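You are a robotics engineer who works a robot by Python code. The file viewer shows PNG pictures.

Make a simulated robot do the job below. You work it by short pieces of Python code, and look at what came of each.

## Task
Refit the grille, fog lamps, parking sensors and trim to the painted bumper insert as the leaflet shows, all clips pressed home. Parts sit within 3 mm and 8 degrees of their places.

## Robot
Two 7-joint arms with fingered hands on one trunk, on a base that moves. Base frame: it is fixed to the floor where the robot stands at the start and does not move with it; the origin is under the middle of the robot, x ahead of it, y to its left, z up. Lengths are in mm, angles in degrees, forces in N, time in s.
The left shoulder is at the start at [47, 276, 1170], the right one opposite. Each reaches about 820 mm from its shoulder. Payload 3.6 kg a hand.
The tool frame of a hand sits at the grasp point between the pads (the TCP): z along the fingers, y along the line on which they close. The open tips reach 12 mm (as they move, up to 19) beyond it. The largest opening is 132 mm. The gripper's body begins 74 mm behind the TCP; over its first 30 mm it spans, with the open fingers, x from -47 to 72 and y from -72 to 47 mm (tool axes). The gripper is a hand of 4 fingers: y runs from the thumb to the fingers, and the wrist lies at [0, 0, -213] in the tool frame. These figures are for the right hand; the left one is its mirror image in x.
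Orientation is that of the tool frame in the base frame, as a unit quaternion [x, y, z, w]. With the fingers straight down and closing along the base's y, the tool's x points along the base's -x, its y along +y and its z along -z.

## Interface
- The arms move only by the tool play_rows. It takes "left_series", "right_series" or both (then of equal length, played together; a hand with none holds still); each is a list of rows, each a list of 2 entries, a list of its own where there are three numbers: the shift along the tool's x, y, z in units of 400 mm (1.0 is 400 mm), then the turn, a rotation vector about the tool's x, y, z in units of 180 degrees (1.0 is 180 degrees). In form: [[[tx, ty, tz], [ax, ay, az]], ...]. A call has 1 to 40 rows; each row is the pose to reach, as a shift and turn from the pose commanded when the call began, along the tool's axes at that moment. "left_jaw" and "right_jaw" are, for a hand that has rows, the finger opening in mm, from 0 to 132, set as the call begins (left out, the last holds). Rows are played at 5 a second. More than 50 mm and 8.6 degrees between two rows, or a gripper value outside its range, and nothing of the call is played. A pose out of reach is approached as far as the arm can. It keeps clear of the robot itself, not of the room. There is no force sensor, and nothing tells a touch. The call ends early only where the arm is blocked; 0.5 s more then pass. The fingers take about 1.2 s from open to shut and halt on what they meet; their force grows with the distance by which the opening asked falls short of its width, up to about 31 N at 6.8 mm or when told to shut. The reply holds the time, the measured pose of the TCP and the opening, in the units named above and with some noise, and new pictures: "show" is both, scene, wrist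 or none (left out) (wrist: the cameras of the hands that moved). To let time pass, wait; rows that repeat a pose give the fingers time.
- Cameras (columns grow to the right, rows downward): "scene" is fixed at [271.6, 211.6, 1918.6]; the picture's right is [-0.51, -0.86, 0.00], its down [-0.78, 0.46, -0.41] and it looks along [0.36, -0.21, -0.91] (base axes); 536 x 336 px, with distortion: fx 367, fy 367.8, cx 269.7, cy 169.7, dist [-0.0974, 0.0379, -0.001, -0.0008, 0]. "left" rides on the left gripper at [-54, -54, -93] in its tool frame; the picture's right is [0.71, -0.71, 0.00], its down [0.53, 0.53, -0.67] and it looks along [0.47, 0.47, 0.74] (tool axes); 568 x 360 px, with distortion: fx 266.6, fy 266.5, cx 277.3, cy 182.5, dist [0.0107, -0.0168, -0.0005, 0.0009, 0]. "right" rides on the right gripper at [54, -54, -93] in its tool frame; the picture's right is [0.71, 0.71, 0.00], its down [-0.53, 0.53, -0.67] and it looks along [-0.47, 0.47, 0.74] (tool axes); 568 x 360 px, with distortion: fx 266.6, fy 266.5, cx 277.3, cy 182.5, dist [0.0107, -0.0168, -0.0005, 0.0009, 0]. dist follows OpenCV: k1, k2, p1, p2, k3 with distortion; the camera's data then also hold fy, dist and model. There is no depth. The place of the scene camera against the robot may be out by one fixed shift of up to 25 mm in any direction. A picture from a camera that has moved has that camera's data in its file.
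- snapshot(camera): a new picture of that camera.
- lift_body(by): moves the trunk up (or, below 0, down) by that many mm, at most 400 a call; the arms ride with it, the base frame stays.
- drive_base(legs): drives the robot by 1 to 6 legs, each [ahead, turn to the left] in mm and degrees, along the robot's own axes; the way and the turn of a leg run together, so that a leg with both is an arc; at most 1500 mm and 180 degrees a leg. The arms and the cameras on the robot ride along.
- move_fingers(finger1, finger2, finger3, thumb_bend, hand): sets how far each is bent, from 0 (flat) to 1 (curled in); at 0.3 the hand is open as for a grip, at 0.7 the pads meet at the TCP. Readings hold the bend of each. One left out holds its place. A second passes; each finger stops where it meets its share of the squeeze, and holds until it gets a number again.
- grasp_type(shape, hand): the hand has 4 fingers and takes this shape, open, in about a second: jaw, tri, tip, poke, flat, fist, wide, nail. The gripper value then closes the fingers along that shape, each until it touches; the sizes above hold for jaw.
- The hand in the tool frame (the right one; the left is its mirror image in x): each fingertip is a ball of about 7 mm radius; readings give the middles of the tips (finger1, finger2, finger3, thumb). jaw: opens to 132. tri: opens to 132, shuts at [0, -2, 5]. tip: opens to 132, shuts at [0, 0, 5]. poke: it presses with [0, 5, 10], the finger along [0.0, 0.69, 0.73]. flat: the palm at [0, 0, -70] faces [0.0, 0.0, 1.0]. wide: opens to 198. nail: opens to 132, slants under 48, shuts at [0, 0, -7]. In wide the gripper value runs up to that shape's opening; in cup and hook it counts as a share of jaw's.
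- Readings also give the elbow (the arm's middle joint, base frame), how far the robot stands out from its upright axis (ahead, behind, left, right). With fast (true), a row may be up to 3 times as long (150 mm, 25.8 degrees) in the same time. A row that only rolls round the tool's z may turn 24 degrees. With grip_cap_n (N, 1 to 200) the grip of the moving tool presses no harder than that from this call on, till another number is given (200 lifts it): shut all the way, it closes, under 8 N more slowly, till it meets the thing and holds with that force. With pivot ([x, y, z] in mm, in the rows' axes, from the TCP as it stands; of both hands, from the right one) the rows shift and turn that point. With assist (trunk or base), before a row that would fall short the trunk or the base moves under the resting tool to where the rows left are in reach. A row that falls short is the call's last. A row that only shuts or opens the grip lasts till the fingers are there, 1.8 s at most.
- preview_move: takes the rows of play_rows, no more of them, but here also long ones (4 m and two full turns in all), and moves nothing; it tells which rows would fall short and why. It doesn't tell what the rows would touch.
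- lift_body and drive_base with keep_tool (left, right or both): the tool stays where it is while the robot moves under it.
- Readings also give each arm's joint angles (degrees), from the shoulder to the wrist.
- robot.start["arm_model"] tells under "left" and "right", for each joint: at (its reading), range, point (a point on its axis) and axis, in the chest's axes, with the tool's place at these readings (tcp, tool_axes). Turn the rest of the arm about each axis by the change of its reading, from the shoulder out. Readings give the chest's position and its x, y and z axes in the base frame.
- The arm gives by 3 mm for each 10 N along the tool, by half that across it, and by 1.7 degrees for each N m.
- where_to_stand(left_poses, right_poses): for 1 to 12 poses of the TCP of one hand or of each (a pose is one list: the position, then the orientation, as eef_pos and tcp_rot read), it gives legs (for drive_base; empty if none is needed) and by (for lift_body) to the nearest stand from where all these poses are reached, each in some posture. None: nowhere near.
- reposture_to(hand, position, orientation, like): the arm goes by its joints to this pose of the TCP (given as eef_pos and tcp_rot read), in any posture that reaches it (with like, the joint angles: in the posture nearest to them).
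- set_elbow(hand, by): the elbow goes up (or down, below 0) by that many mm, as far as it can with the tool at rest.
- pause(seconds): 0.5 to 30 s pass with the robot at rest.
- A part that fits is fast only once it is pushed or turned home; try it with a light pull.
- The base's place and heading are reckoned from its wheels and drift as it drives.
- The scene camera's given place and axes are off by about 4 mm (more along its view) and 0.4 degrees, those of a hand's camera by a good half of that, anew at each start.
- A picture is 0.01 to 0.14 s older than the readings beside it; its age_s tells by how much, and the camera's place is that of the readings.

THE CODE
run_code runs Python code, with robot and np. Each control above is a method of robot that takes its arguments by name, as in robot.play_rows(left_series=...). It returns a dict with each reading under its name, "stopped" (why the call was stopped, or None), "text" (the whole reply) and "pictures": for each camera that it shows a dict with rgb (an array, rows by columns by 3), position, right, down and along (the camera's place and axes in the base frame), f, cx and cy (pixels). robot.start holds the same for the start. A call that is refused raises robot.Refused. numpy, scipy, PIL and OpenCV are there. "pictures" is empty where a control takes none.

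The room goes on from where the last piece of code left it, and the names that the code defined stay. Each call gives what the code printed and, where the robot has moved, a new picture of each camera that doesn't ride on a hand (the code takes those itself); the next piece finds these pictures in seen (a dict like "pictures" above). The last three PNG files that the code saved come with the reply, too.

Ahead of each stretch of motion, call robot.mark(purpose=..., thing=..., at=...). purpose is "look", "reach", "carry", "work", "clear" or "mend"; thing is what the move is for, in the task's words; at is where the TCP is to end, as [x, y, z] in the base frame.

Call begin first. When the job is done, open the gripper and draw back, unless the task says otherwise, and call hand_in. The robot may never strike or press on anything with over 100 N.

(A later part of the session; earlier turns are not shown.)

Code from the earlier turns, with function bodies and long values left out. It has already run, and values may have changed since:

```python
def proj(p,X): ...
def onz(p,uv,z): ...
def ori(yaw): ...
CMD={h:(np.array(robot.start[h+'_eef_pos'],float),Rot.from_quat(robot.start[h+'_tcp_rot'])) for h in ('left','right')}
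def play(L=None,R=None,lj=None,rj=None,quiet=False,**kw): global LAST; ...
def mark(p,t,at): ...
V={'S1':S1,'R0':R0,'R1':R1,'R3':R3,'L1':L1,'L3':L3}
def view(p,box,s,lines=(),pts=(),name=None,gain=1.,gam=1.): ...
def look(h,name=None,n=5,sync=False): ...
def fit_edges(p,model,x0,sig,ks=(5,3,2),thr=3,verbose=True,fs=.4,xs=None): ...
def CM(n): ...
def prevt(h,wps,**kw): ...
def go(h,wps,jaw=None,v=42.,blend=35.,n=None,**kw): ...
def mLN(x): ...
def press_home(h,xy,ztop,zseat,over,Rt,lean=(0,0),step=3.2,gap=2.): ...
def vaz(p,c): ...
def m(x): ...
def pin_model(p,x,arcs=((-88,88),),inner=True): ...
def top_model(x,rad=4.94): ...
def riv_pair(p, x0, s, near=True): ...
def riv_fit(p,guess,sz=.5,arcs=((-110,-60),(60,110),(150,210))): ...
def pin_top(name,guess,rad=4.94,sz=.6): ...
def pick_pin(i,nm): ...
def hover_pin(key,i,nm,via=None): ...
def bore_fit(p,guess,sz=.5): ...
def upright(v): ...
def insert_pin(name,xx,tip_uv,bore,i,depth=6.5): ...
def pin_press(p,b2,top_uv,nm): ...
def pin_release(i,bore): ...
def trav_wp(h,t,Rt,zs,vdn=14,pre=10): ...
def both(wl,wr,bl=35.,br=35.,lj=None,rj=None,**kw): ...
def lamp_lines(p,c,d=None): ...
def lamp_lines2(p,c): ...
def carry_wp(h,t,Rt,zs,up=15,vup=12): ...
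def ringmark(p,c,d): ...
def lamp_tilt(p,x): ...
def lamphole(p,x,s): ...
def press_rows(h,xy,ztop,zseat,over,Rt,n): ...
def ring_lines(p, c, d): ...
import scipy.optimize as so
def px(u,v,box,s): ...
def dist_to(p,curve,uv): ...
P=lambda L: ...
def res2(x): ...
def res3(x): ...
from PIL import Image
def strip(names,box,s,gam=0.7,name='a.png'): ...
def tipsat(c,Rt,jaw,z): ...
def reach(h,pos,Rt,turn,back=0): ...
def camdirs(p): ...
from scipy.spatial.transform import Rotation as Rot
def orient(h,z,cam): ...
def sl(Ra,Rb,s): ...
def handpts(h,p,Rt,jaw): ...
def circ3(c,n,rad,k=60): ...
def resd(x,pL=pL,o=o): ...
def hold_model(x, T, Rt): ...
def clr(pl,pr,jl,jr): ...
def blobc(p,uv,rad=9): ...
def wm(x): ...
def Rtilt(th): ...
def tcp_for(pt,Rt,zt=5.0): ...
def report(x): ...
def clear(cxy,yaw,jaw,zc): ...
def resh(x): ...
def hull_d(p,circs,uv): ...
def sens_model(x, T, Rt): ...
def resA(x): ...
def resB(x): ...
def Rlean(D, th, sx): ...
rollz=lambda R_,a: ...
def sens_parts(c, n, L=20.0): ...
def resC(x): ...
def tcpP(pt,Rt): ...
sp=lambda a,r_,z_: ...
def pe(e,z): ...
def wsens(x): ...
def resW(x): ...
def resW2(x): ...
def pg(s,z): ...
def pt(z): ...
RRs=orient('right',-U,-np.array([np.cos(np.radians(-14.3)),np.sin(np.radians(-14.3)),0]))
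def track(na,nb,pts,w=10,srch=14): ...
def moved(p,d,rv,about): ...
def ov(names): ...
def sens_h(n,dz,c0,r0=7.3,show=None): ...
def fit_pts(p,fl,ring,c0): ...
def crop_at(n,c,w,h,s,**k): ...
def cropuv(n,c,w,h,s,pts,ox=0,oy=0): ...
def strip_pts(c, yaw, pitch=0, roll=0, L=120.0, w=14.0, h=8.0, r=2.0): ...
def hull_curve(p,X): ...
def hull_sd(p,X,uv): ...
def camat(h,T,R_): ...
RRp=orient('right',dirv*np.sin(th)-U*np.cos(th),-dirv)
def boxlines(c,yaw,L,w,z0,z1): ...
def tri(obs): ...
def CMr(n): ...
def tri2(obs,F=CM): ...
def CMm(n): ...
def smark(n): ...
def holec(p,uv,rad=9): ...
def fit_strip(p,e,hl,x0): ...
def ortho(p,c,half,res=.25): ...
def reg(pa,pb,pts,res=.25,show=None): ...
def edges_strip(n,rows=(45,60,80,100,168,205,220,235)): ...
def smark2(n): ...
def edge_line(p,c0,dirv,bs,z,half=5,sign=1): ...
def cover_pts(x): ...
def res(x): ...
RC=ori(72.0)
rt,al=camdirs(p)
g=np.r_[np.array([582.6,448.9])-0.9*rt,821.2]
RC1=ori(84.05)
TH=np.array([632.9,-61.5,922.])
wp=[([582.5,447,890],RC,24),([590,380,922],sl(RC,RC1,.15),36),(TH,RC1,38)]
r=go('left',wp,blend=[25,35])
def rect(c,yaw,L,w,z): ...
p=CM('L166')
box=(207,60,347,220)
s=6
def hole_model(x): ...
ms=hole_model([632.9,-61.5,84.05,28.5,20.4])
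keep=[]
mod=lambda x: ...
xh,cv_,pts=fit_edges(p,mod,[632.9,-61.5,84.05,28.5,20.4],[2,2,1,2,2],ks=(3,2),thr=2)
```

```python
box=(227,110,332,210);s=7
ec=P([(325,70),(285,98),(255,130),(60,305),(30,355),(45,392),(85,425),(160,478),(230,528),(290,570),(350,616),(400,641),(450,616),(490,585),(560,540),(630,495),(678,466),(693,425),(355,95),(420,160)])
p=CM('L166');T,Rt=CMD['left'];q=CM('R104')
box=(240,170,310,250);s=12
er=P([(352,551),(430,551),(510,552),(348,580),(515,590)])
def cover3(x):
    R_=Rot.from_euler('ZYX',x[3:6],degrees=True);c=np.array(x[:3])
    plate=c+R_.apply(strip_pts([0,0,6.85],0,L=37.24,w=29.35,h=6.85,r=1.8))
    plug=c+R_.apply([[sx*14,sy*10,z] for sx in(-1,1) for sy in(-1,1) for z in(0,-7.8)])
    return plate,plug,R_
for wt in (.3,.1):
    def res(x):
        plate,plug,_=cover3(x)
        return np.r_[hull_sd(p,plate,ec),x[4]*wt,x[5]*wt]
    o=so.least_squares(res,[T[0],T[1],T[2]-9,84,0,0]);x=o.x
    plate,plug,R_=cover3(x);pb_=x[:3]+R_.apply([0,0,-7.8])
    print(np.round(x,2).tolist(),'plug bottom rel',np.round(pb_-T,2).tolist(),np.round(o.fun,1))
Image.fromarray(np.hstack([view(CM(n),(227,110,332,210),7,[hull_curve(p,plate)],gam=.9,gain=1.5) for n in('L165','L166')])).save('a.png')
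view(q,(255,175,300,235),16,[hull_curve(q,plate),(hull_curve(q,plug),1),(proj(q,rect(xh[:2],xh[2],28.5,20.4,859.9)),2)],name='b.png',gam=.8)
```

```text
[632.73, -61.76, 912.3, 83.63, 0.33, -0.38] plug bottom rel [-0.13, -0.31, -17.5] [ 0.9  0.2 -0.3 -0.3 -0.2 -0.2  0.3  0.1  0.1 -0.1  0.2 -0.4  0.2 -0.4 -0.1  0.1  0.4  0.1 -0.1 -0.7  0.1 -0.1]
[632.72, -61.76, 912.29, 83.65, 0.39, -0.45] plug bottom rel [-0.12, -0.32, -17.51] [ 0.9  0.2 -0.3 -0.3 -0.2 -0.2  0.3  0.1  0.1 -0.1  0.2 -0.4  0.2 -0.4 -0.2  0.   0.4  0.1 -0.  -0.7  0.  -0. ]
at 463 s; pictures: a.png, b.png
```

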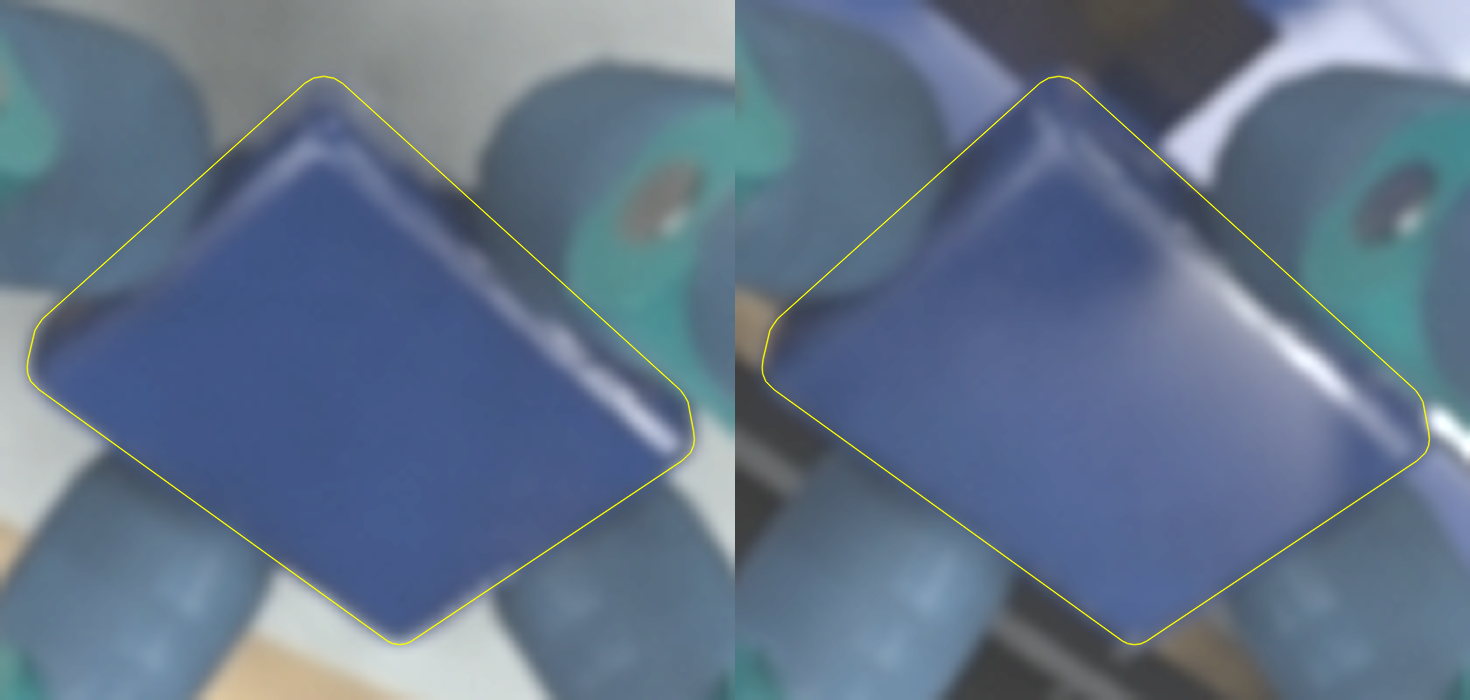

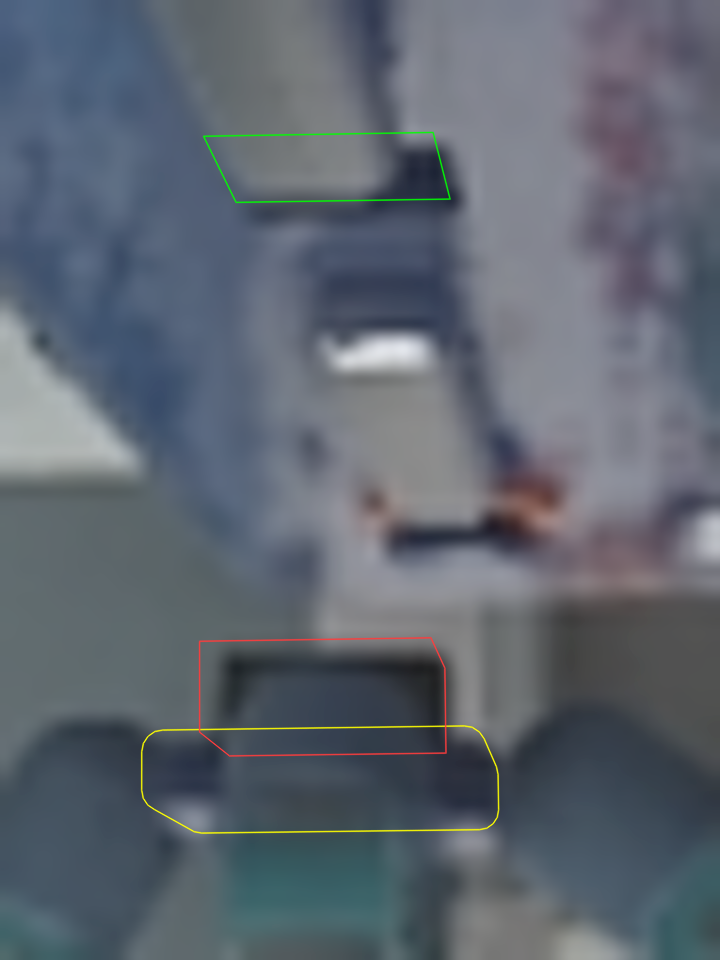

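```python
RC2=Rot.from_euler('z',0.45,degrees=True)*RC1
mark('carry','tow cover',[632.6,-61.2,874])
r=go('left',[([632.6,-61.2,893],RC2,14),([632.6,-61.2,881.5],RC2,6)],blend=3)
look('left','L167',n=8);look('right','R105',n=8)
pa=CM('L166');pb=CM('L167')
Image.fromarray(np.vstack([view(pa,(0,0,568,300),2,gam=.7),view(pb,(0,0,568,300),2,[(proj(pb,rect(xh[:2],xh[2],28.5,20.4,859.9)),1)],gam=.7)])).save('a.png')
view(CM('R105'),(255,175,300,215),18,name='b.png',gam=.8)
```

```text
left t 464.0 at [632.7 -61.1 881.9] err [0.1 0.1 0.4] rot [ 0.2 -0.2 -0.3] w 31.2 q [ 90.  35. -84. 102. -89.  79.  93.]
look left L167 cmd [632.6 -61.2 881.5] cam-cmd [1.1 0.1 0.2] [0.13, -0.09, -0.27] eef-cmd [0.1 0.1 0.4] [0.15, -0.17, -0.25]
look right R105 cmd [ 585. -325.  912.] cam-cmd [1.2 0.5 0.3] [0.1, 0.28, -0.29] eef-cmd [ 0.6  0.1 -0.2] [-0.03, 0.31, -0.28]
at 464 s; pictures: scene, a.png, b.png
```

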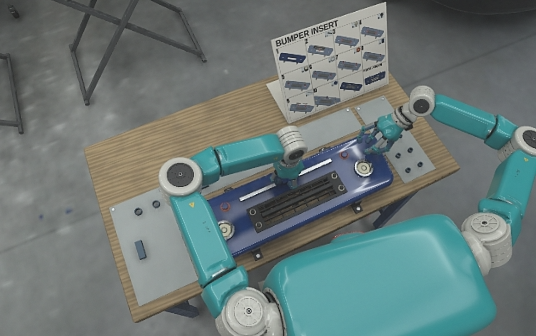

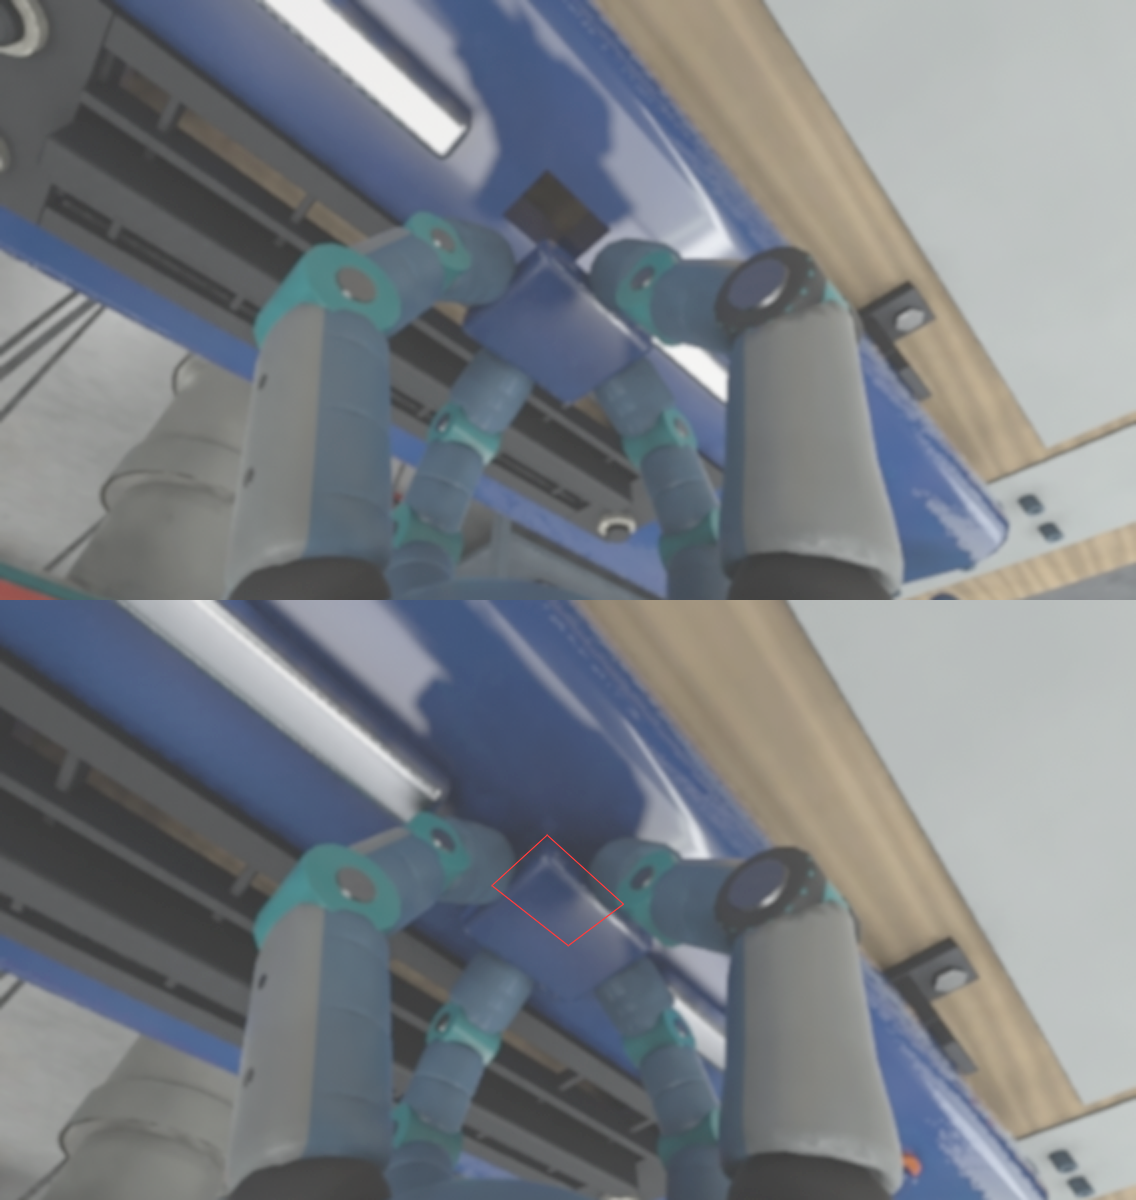

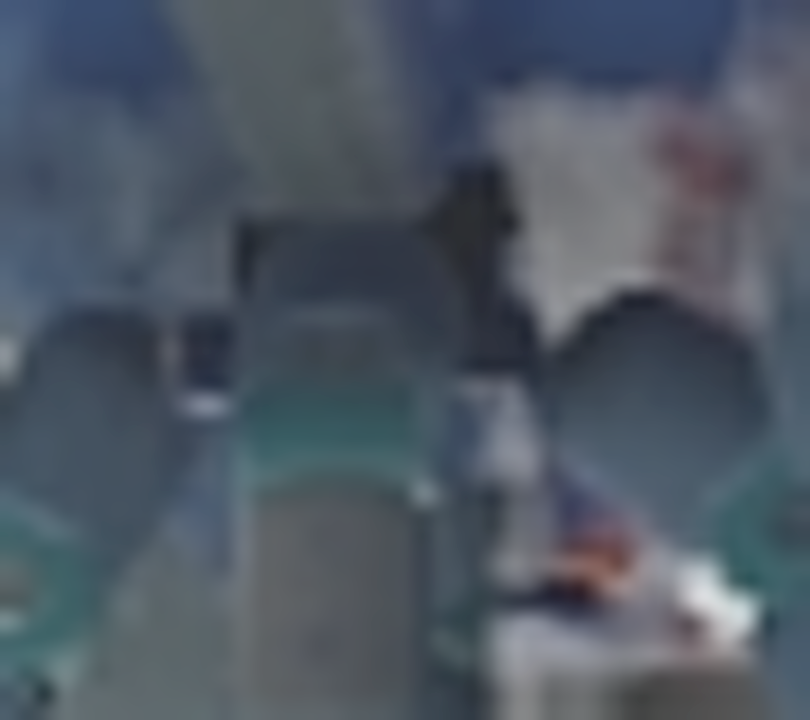

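```python
LM=[(onz(pa,np.array([302/2,210/2]),863.9),7),(onz(pa,np.array([168/2,115/2]),863.9),8)]
print(np.round(reg(pa,pb,LM,show='c.png'),2).tolist())
dvv=np.array([np.cos(np.radians(84.1)),np.sin(np.radians(84.1))]);nrr=np.array([dvv[1],-dvv[0]])
for p_ in (pa,pb):
    print('grille foot',edge_line(p_,xh[:2]-34.5*nrr,dvv,(90,75,60,48),860.5,half=3))
    print('strip far side',edge_line(p_,xh[:2]-6.5*nrr,dvv,(90,75,60,48),868.5,half=3,sign=1))
plate,plug,_=cover3(x);sh=CMD['left'][0]-V['L166']['cmd'][0]
view(pb,(245,105,305,150),16,[(proj(pb,rect(xh[:2],xh[2],28.5,20.4,859.9)),1),hull_curve(pb,plate+sh)],name='a.png',gam=.9,gain=2.6)
view(pb,(245,105,305,150),16,name='b.png',gam=.9,gain=2.6)
```

```text
[[1.29, 0.98, 0.91], [0.26, -0.07, 0.81]]
grille foot [(90, np.float64(-0.2), np.float32(0.9)), (75, np.float64(-0.2), np.float32(0.8)), (60, np.float64(-0.1), np.float32(0.7)), (48, np.float64(0.0), np.float32(0.9))]
strip far side [(90, np.float64(0.7), np.float32(2.7)), (75, np.float64(1.2), np.float32(7.4)), (60, np.float64(1.2), np.float32(8.2)), (48, np.float64(1.2), np.float32(8.9))]
grille foot [(90, np.float64(-0.9), np.float32(0.7)), (75, np.float64(-0.8), np.float32(0.8)), (60, np.float64(-0.6), np.float32(0.6)), (48, np.float64(0.7), np.float32(0.1))]
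strip far side [(90, np.float64(-0.9), np.float32(4.3)), (75, np.float64(-0.8), np.float32(4.3)), (60, np.float64(0.3), np.float32(3.7)), (48, np.float64(0.3), np.float32(4.6))]
at 464 s; pictures: c.png, a.png, b.png
```

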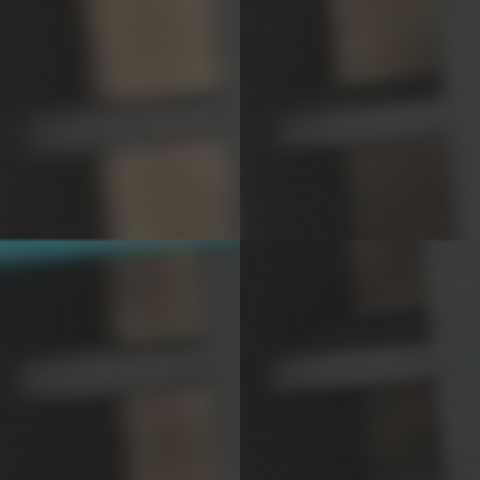

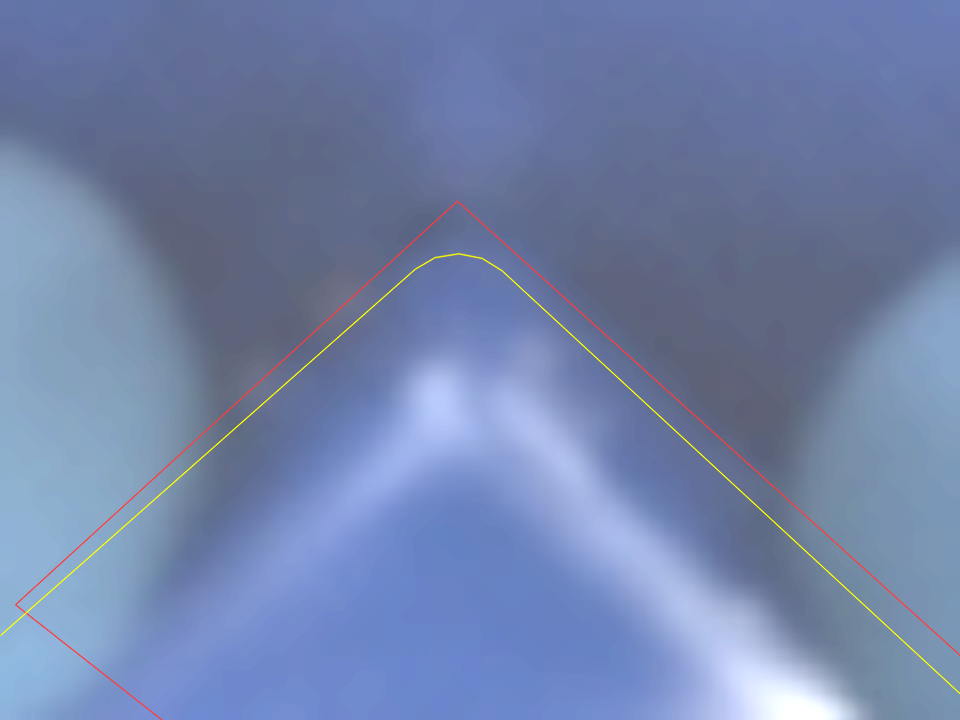

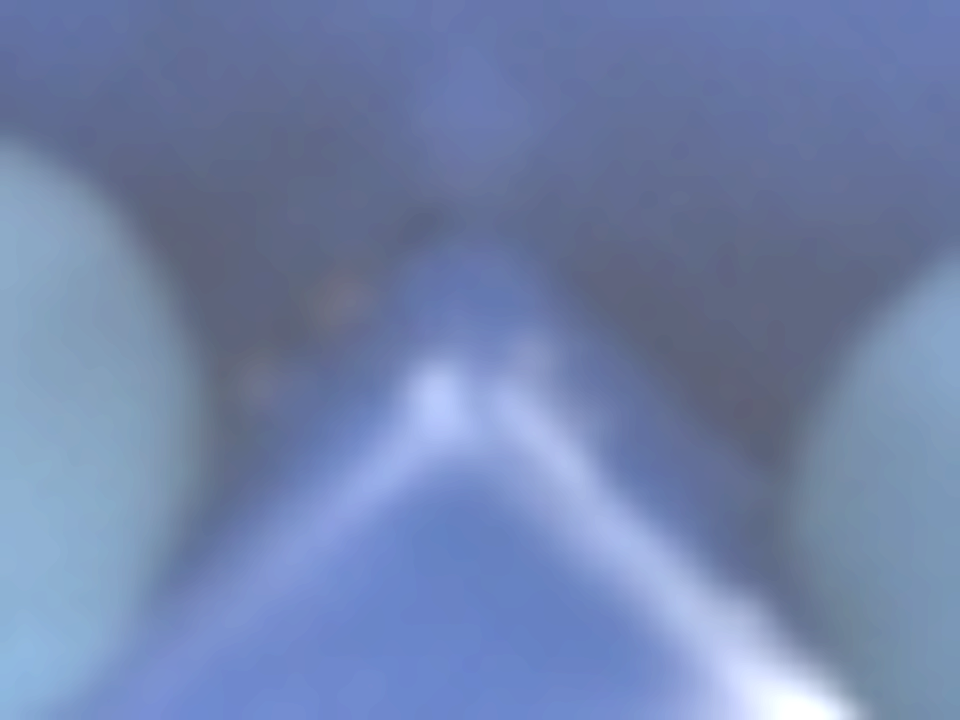

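```python
g=np.array([632.0,-61.0])
r=go('left',[([*g,879.5],RC2,1.5),([*g,874.3],RC2,1.6)],blend=0)
print(r['left_fingertips'])
look('left','L168',n=8);look('right','R106',n=8)
Image.fromarray(np.hstack([view(CM(n),(217,95,337,215),6,gam=.9,gain=1.8) for n in('L167','L168')])).save('a.png')
Image.fromarray(np.hstack([view(CM(n),(255,175,300,215),15,gam=.8) for n in('R105','R106')])).save('b.png')
```

```text
left t 465.5 at [631.9 -61.8 872.1] err [-0.1 -0.8 -2.2] rot [ 0.2 -0.2 -0.3] w 31.2 q [ 90.  34. -84. 102. -90.  79.  94.]
[[-23.3, 0.4, 5.0], [-0.8, 19.0, 4.1], [22.4, -0.6, 5.3], [-0.7, -20.5, 4.2]]
look left L168 cmd [632.  -61.  874.3] cam-cmd [ 1.  -1.5 -0.2] [0.02, -0.11, -0.25] eef-cmd [-0.1 -0.8 -2.2] [0.15, -0.17, -0.25]
look right R106 cmd [ 585. -325.  912.] cam-cmd [1.2 0.5 0.3] [0.09, 0.27, -0.29] eef-cmd [ 0.6  0.1 -0.2] [-0.03, 0.31, -0.28]
at 466 s; pictures: scene, a.png, b.png
```

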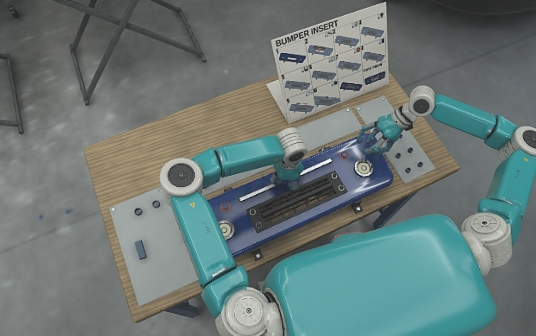

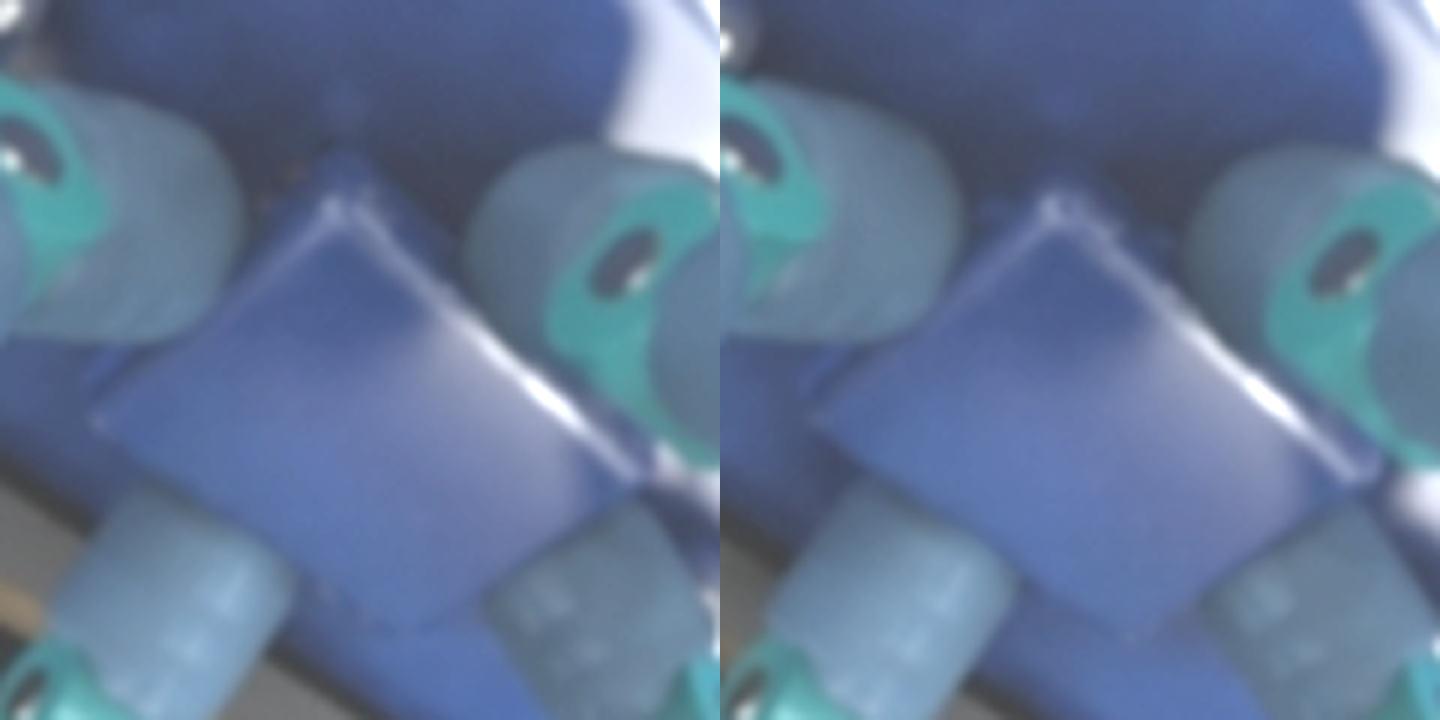

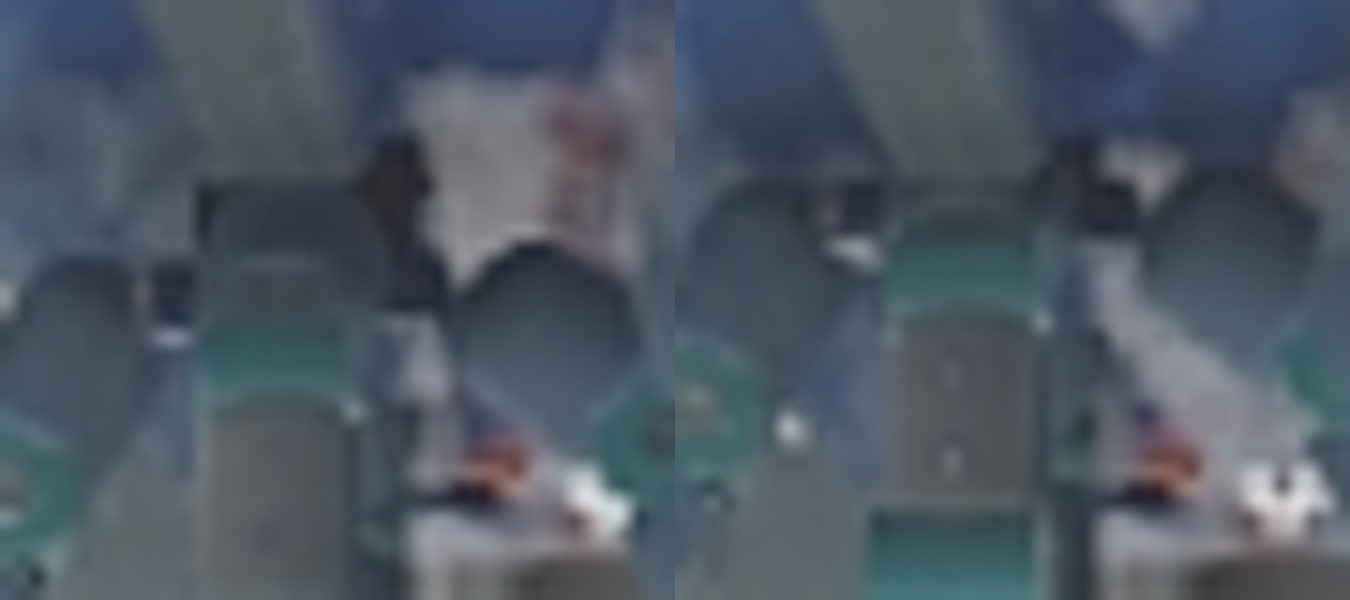

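```python
mark('clear','tow cover',[*g,891])
rows=[(np.r_[g,z],RC2) for z in (874.0,874.1,874.4,875.2,876.6,879,883,887.5,890,891)]
r=play(L=rows,lj=40)
print(r['left_fingertips'])
look('left','L169',n=8);look('right','R107',n=8)
pb=CM('L169')
x0=[xh[0],xh[1],859.9,84.28,0,0]
view(pb,(217,80,337,200),8,[hull_curve(pb,cover3(x0)[0])],name='a.png',gam=.9,gain=1.8)
Image.fromarray(np.hstack([view(CM(n),(255,170,300,210),15,gam=.8) for n in('R106','R107')])).save('b.png')
```

```text
left t 468.3 at [630.6 -62.1 888.9] err [-1.4 -1.1 -2.1] rot [ 0.2 -0.2 -0.3] w 40.9 q [ 91.  35. -83. 102. -88.  80.  94.]
[[-27.1, -0.4, 4.8], [0.3, 26.4, 4.9], [26.3, 0.0, 5.1], [-0.6, -25.8, 5.5]]
look left L169 cmd [632. -61. 891.] cam-cmd [ 0.6 -1.   0.3] [0.03, -0.17, -0.21] eef-cmd [-1.4 -1.1 -2.1] [0.15, -0.17, -0.25]
look right R107 cmd [ 585. -325.  912.] cam-cmd [1.1 0.4 0.3] [0.1, 0.28, -0.29] eef-cmd [ 0.6  0.1 -0.2] [-0.03, 0.31, -0.28]
at 468 s; pictures: scene, a.png, b.png
```

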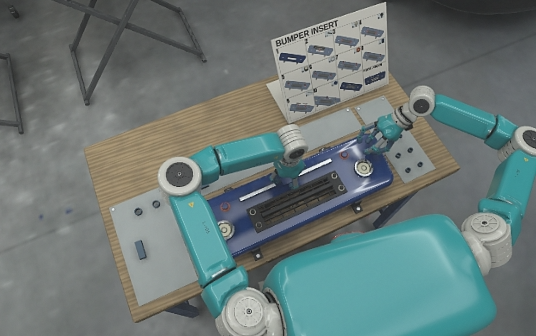

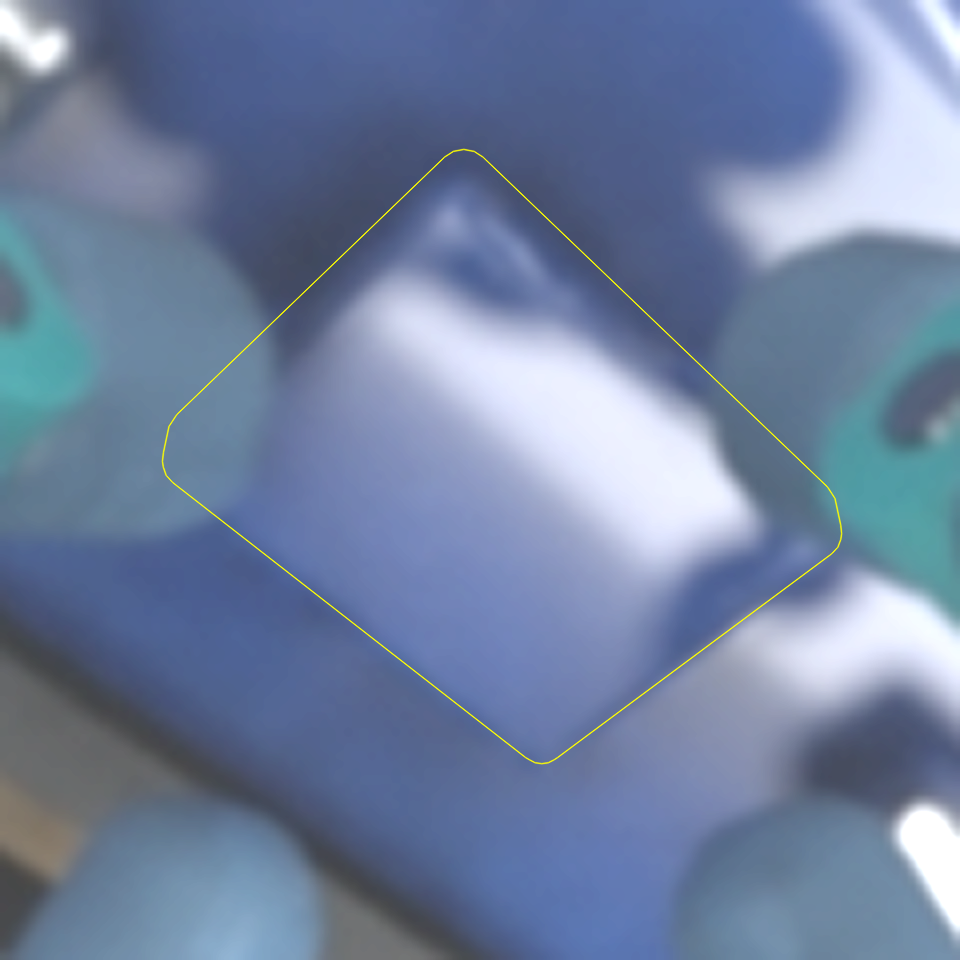

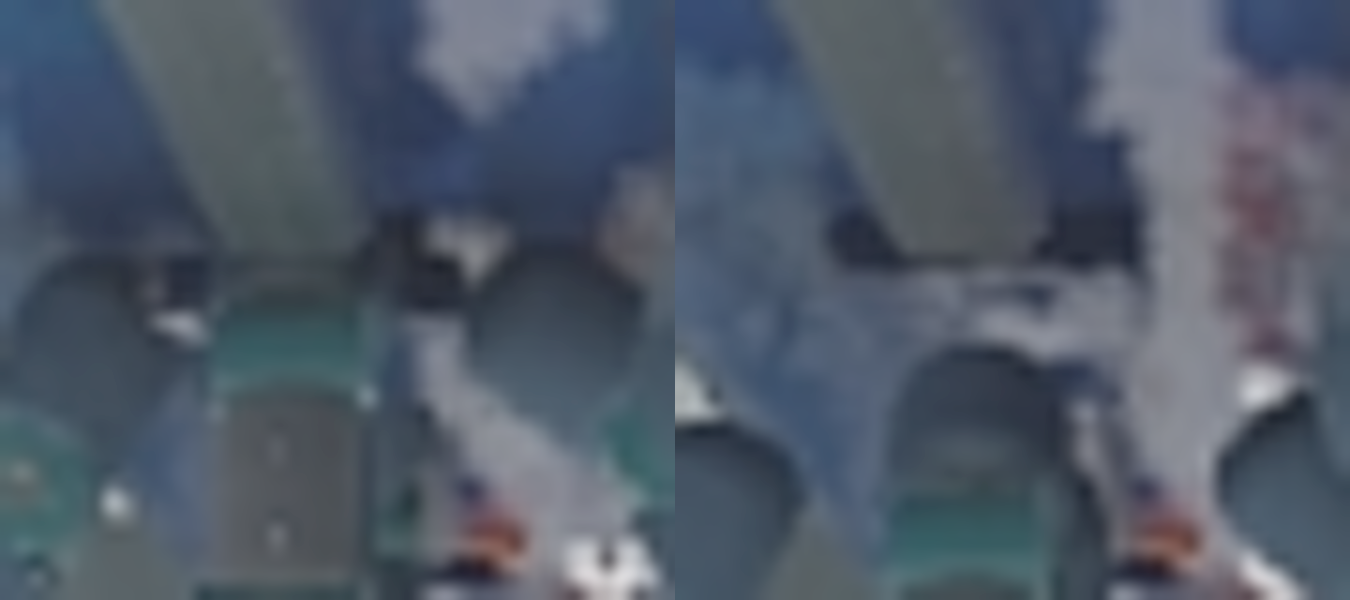

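```python
mark('work','tow cover',[*g,881])
r=go('left',[([*g,889.],RC2,2)],jaw=0,grip_cap_n=12)
if r['left_width']>3: r=play(L=[CMD['left']],lj=0,grip_cap_n=12)
r=go('left',[([*g,871.0],RC2,3.6)])
print(r['left_fingertips'])
look('left','L170',n=6);look('right','R108',n=8)
Image.fromarray(np.hstack([view(CM(n),(255,170,300,210),15,gam=.8) for n in('R107','R108')])).save('b.png')
```

```text
left t 469.0 at [632.6 -60.6 887.2] err [ 0.6  0.4 -1.8] rot [ 0.2 -0.2 -0.3] w 30.4 q [ 91.  35. -83. 102. -88.  80.  94.]
left t 469.7 at [632.4 -60.4 887.3] err [ 0.4  0.6 -1.7] rot [ 0.2 -0.2 -0.3] w 9.0 q [ 91.  35. -83. 102. -88.  80.  94.]
left t 471.3 at [631.7 -62.5 881.9] err [-0.3 -1.5 10.9] rot [-0.5 -0.3 -0.3] w 0.0 q [ 90.  35. -83. 102. -89.  79.  94.]
[[-6.9, -0.7, 5.8], [0.9, 4.2, 5.8], [6.0, 0.2, 6.3], [0.0, -5.0, 7.0]]
look left L170 cmd [632. -61. 871.] cam-cmd [ 0.6 -2.5 11.7] [-0.37, -0.31, -0.22] eef-cmd [-0.3 -1.5 10.9] [-0.5, -0.3, -0.34]
look right R108 cmd [ 585. -325.  912.] cam-cmd [-1.3  1.2  1.3] [-0.04, 0.2, -0.23] eef-cmd [-0.5 -0.6 -0.4] [0.02, 0.16, -0.17]
at 471 s; pictures: scene, b.png
```

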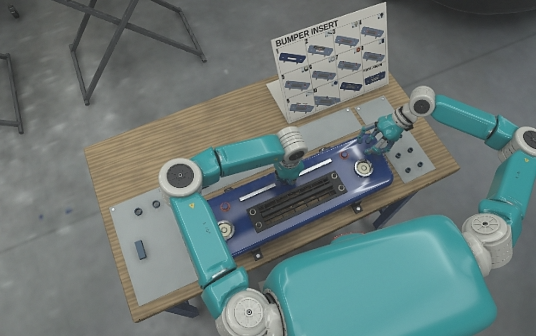

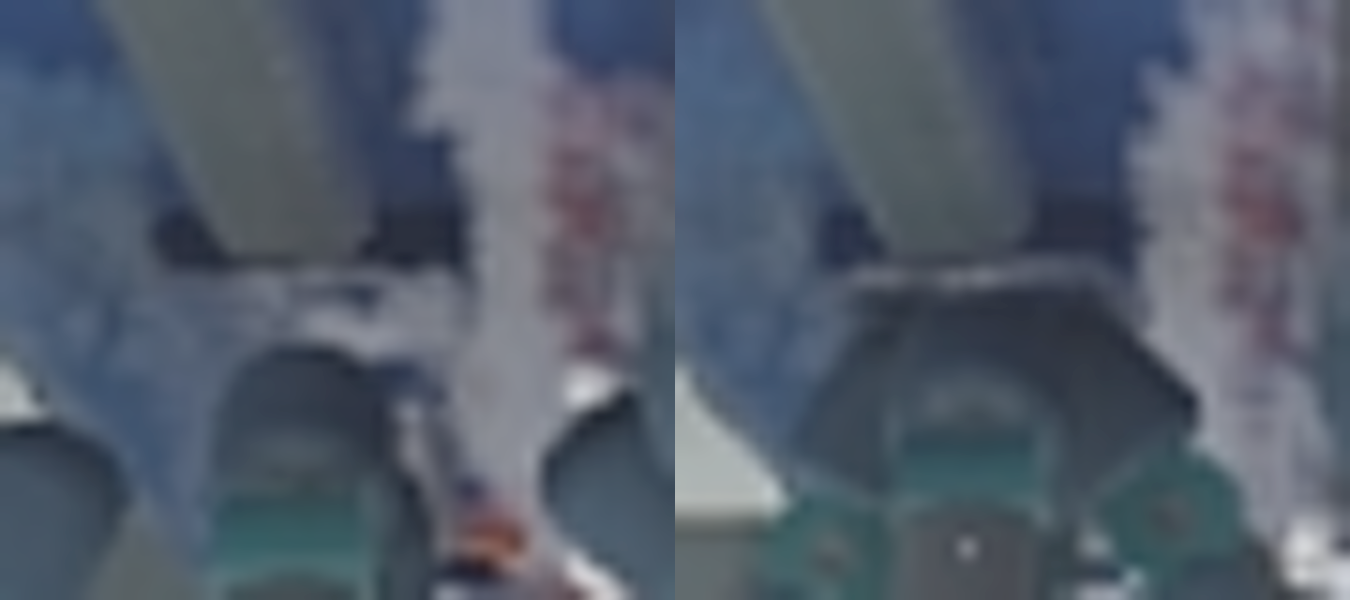

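```python
p=CM('R83')
e=onz(p,np.array([(270,131),(330,115),(372,60),(170,100),(110,20)])/1.6,866)
from scipy.optimize import least_squares as lsq
o=lsq(lambda x:np.linalg.norm(e[:,:2]-x[:2],axis=1)-x[2],[543,-288,40]);print('ring',o.x)
for jaw in (32,36):
    pts,rad=handpts('right',np.array([612.6,-264.3,874.]),RRs,jaw)
    m=1e9
    for k in range(4):
        for t in np.linspace(0,1,11):
            c=pts[4*k]*(1-t)+pts[4*k+1]*t;rr=8+2*t
            d=np.linalg.norm(c[:2]-o.x[:2])-o.x[2];m=min(m,np.hypot(max(d,0),max(c[2]-871.4,0))-rr)
    print(jaw,'clearance to ring',m)
print(prevt('right',[([600,-300,922],sl(RRs,RRp,.5)),([612.6,-264.3,900],RRs),([612.6,-264.3,874],RRs)]))
```

```text
ring [ 541.5 -290.    30.4]
32 clearance to ring 4.829310033813577
36 clearance to ring 3.62520828353696
every row is in reach
at 471 s; pictures: scene
```

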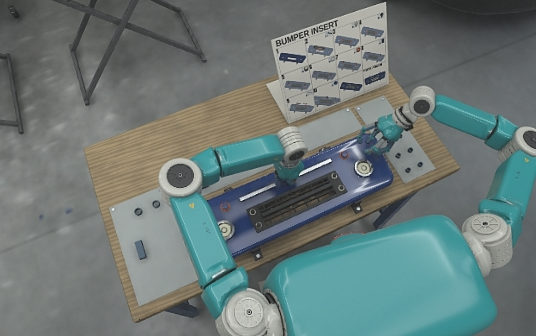

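```python
RC3=Rot.from_euler('z',45,degrees=True)*RC2
gs=np.array([612.7,-264.2])
mark('reach','tow cover and right parking sensor',[*g,873.5])
r=both([([*g,890.],RC2,7)],[([592,-314,920],sl(RRp,RRs,.25))],rj=34)
r=both([([*g,892.],RC3,5),([*g,880.],RC3,6),([*g,873.5],RC3,3.5)],[([608,-275,912],sl(RRp,RRs,.9)),([*gs,895.],RRs,14),([*gs,880.],RRs,7),([*gs,874.0],RRs,3.5)],bl=[3,0],br=[10,6,0],lj=57)
look('left','L171',n=6);look('right','R109',n=6)
Image.fromarray(np.hstack([view(CM('L171'),(187,80,367,230),4,gam=.9,gain=1.6),view(CM('R109'),(187,80,367,230),4,gam=.9,gain=1.6)])).save('a.png')
```

```text
left t 472.8 at [631.5 -61.6 888.5] err [-0.5 -0.6 -1.5] rot [ 0.2 -0.2 -0.2] w 0.0 q [ 91.  35. -83. 102. -88.  80.  94.]
right t 472.8 at [ 593.2 -313.8  920.8] err [1.2 0.2 0.8] rot [0.  0.1 0. ] w 32.9 q [ 63.  68. -56. 113.  98. -67. -60.]
left t 476.8 at [631.9 -62.  873.3] err [-0.1 -1.  -0.2] rot [-0.1  0.  -0.1] w 56.0 q [ 92.  35. -85. 102. -88.  78. 139.]
right t 476.8 at [ 612.7 -265.6  875.3] err [ 0.  -1.4  1.3] rot [0.1 0.1 0.1] w 32.9 q [ 79.  45. -72. 103.  86. -88.  28.]
look left L171 cmd [632.  -61.  873.5] cam-cmd [ 0.3 -0.5  1.3] [-0.05, 0.15, -0.02] eef-cmd [-0.1 -1.  -0.2] [-0.1, 0.05, -0.07]
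look right R109 cmd [ 612.7 -264.2  874. ] cam-cmd [ 0.9 -0.2  1.2] [0.04, 0.07, 0.05] eef-cmd [ 0.  -1.4  1.3] [0.06, 0.1, 0.07]
at 477 s; pictures: scene, a.png
```

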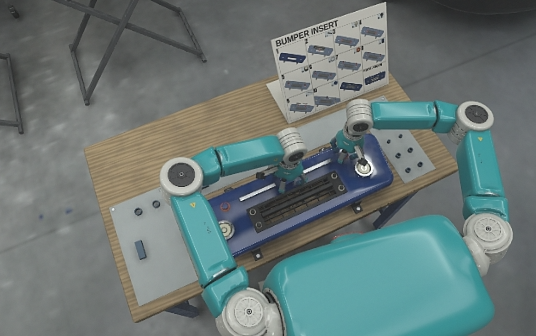

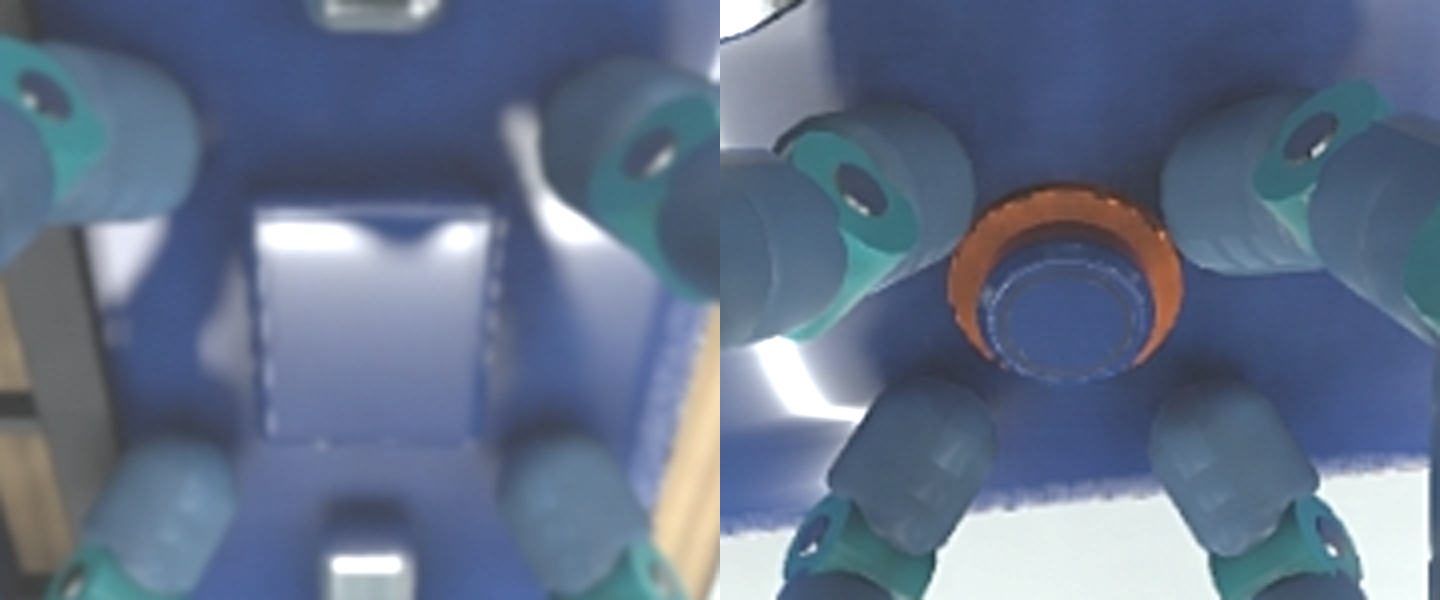

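```python
mark('work','tow cover and right parking sensor',[*g,877])
r=play(L=[(np.r_[g,873.8],RC3)],R=[(np.r_[gs,876.8],RRs)],lj=38,rj=14,grip_cap_n=4)
r=play(L=[CMD['left']],R=[CMD['right']],lj=38,rj=14,grip_cap_n=4) if (r['left_width']>48 or r['right_width']>24) else r
print(r['left_fingertips'],r['right_fingertips'])
look('left','L172',n=6);look('right','R110',n=6)
r=both([([*g,877.],RC3,1.2)],[([*gs,880.],RRs,1.2)])
print(r['left_fingertips'],r['right_fingertips'])
look('left','L173',n=6);look('right','R111',n=6)
Image.fromarray(np.vstack([np.hstack([view(CM(a),(187,80,367,230),4,gam=.9,gain=1.6),view(CM(b),(187,80,367,230),4,gam=.9,gain=1.6)]) for a,b in(('L172','R110'),('L173','R111'))])).save('a.png')
```

```text
left t 478.2 at [632.  -61.8 873. ] err [ 0.  -0.8 -0.8] rot [-0.1  0.2 -0.2] w 44.0 q [ 92.  35. -85. 102. -88.  78. 139.]
right t 478.2 at [ 612.8 -265.1  876.6] err [ 0.1 -0.9 -0.2] rot [-0.1  0.1  0.1] w 15.3 q [ 79.  45. -72. 103.  86. -88.  28.]
[[-27.6, -0.5, 5.7], [-0.2, 27.4, 5.2], [28.0, -0.6, 5.2], [0.6, -27.5, 5.1]] [[12.2, 0.6, 4.2], [0.0, 10.9, 3.2], [-11.5, 0.0, 3.6], [-0.2, -13.9, 4.3]]
look left L172 cmd [632.  -61.  873.8] cam-cmd [ 0.3 -0.2  0.5] [-0.02, 0.19, -0.08] eef-cmd [ 0.  -0.8 -0.8] [-0.05, 0.15, -0.17]
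look right R110 cmd [ 612.7 -264.2  876.8] cam-cmd [ 1.1 -1.1 -0.1] [-0.16, 0.09, 0.07] eef-cmd [ 0.1 -0.9 -0.2] [-0.1, 0.06, 0.07]
left t 479.4 at [631.9 -61.6 874.3] err [-0.1 -0.6 -2.7] rot [ 0.   0.4 -0.2] w 43.2 q [ 92.  35. -85. 102. -88.  78. 139.]
right t 479.4 at [ 613.  -265.4  878. ] err [ 0.3 -1.2 -2. ] rot [-0.1  0.1  0.1] w 14.3 q [ 79.  45. -71. 103.  86. -88.  28.]
[[-26.9, 0.4, 4.7], [0.6, 27.7, 5.6], [28.0, -0.6, 5.2], [0.8, -29.1, 4.2]] [[12.2, 0.6, 4.2], [0.0, 11.1, 4.5], [-11.5, 0.0, 3.6], [0.3, -10.5, 3.8]]
look left L173 cmd [632. -61. 877.] cam-cmd [ 0.  -0.6 -1.9] [-0.04, 0.25, -0.11] eef-cmd [-0.1 -0.6 -2.7] [0.04, 0.36, -0.17]
look right R111 cmd [ 612.7 -264.2  880. ] cam-cmd [ 1.5 -0.5 -2.3] [-0.06, 0.21, 0.08] eef-cmd [ 0.3 -1.2 -2. ] [-0.1, 0.06, 0.07]
at 479 s; pictures: scene, a.png
```

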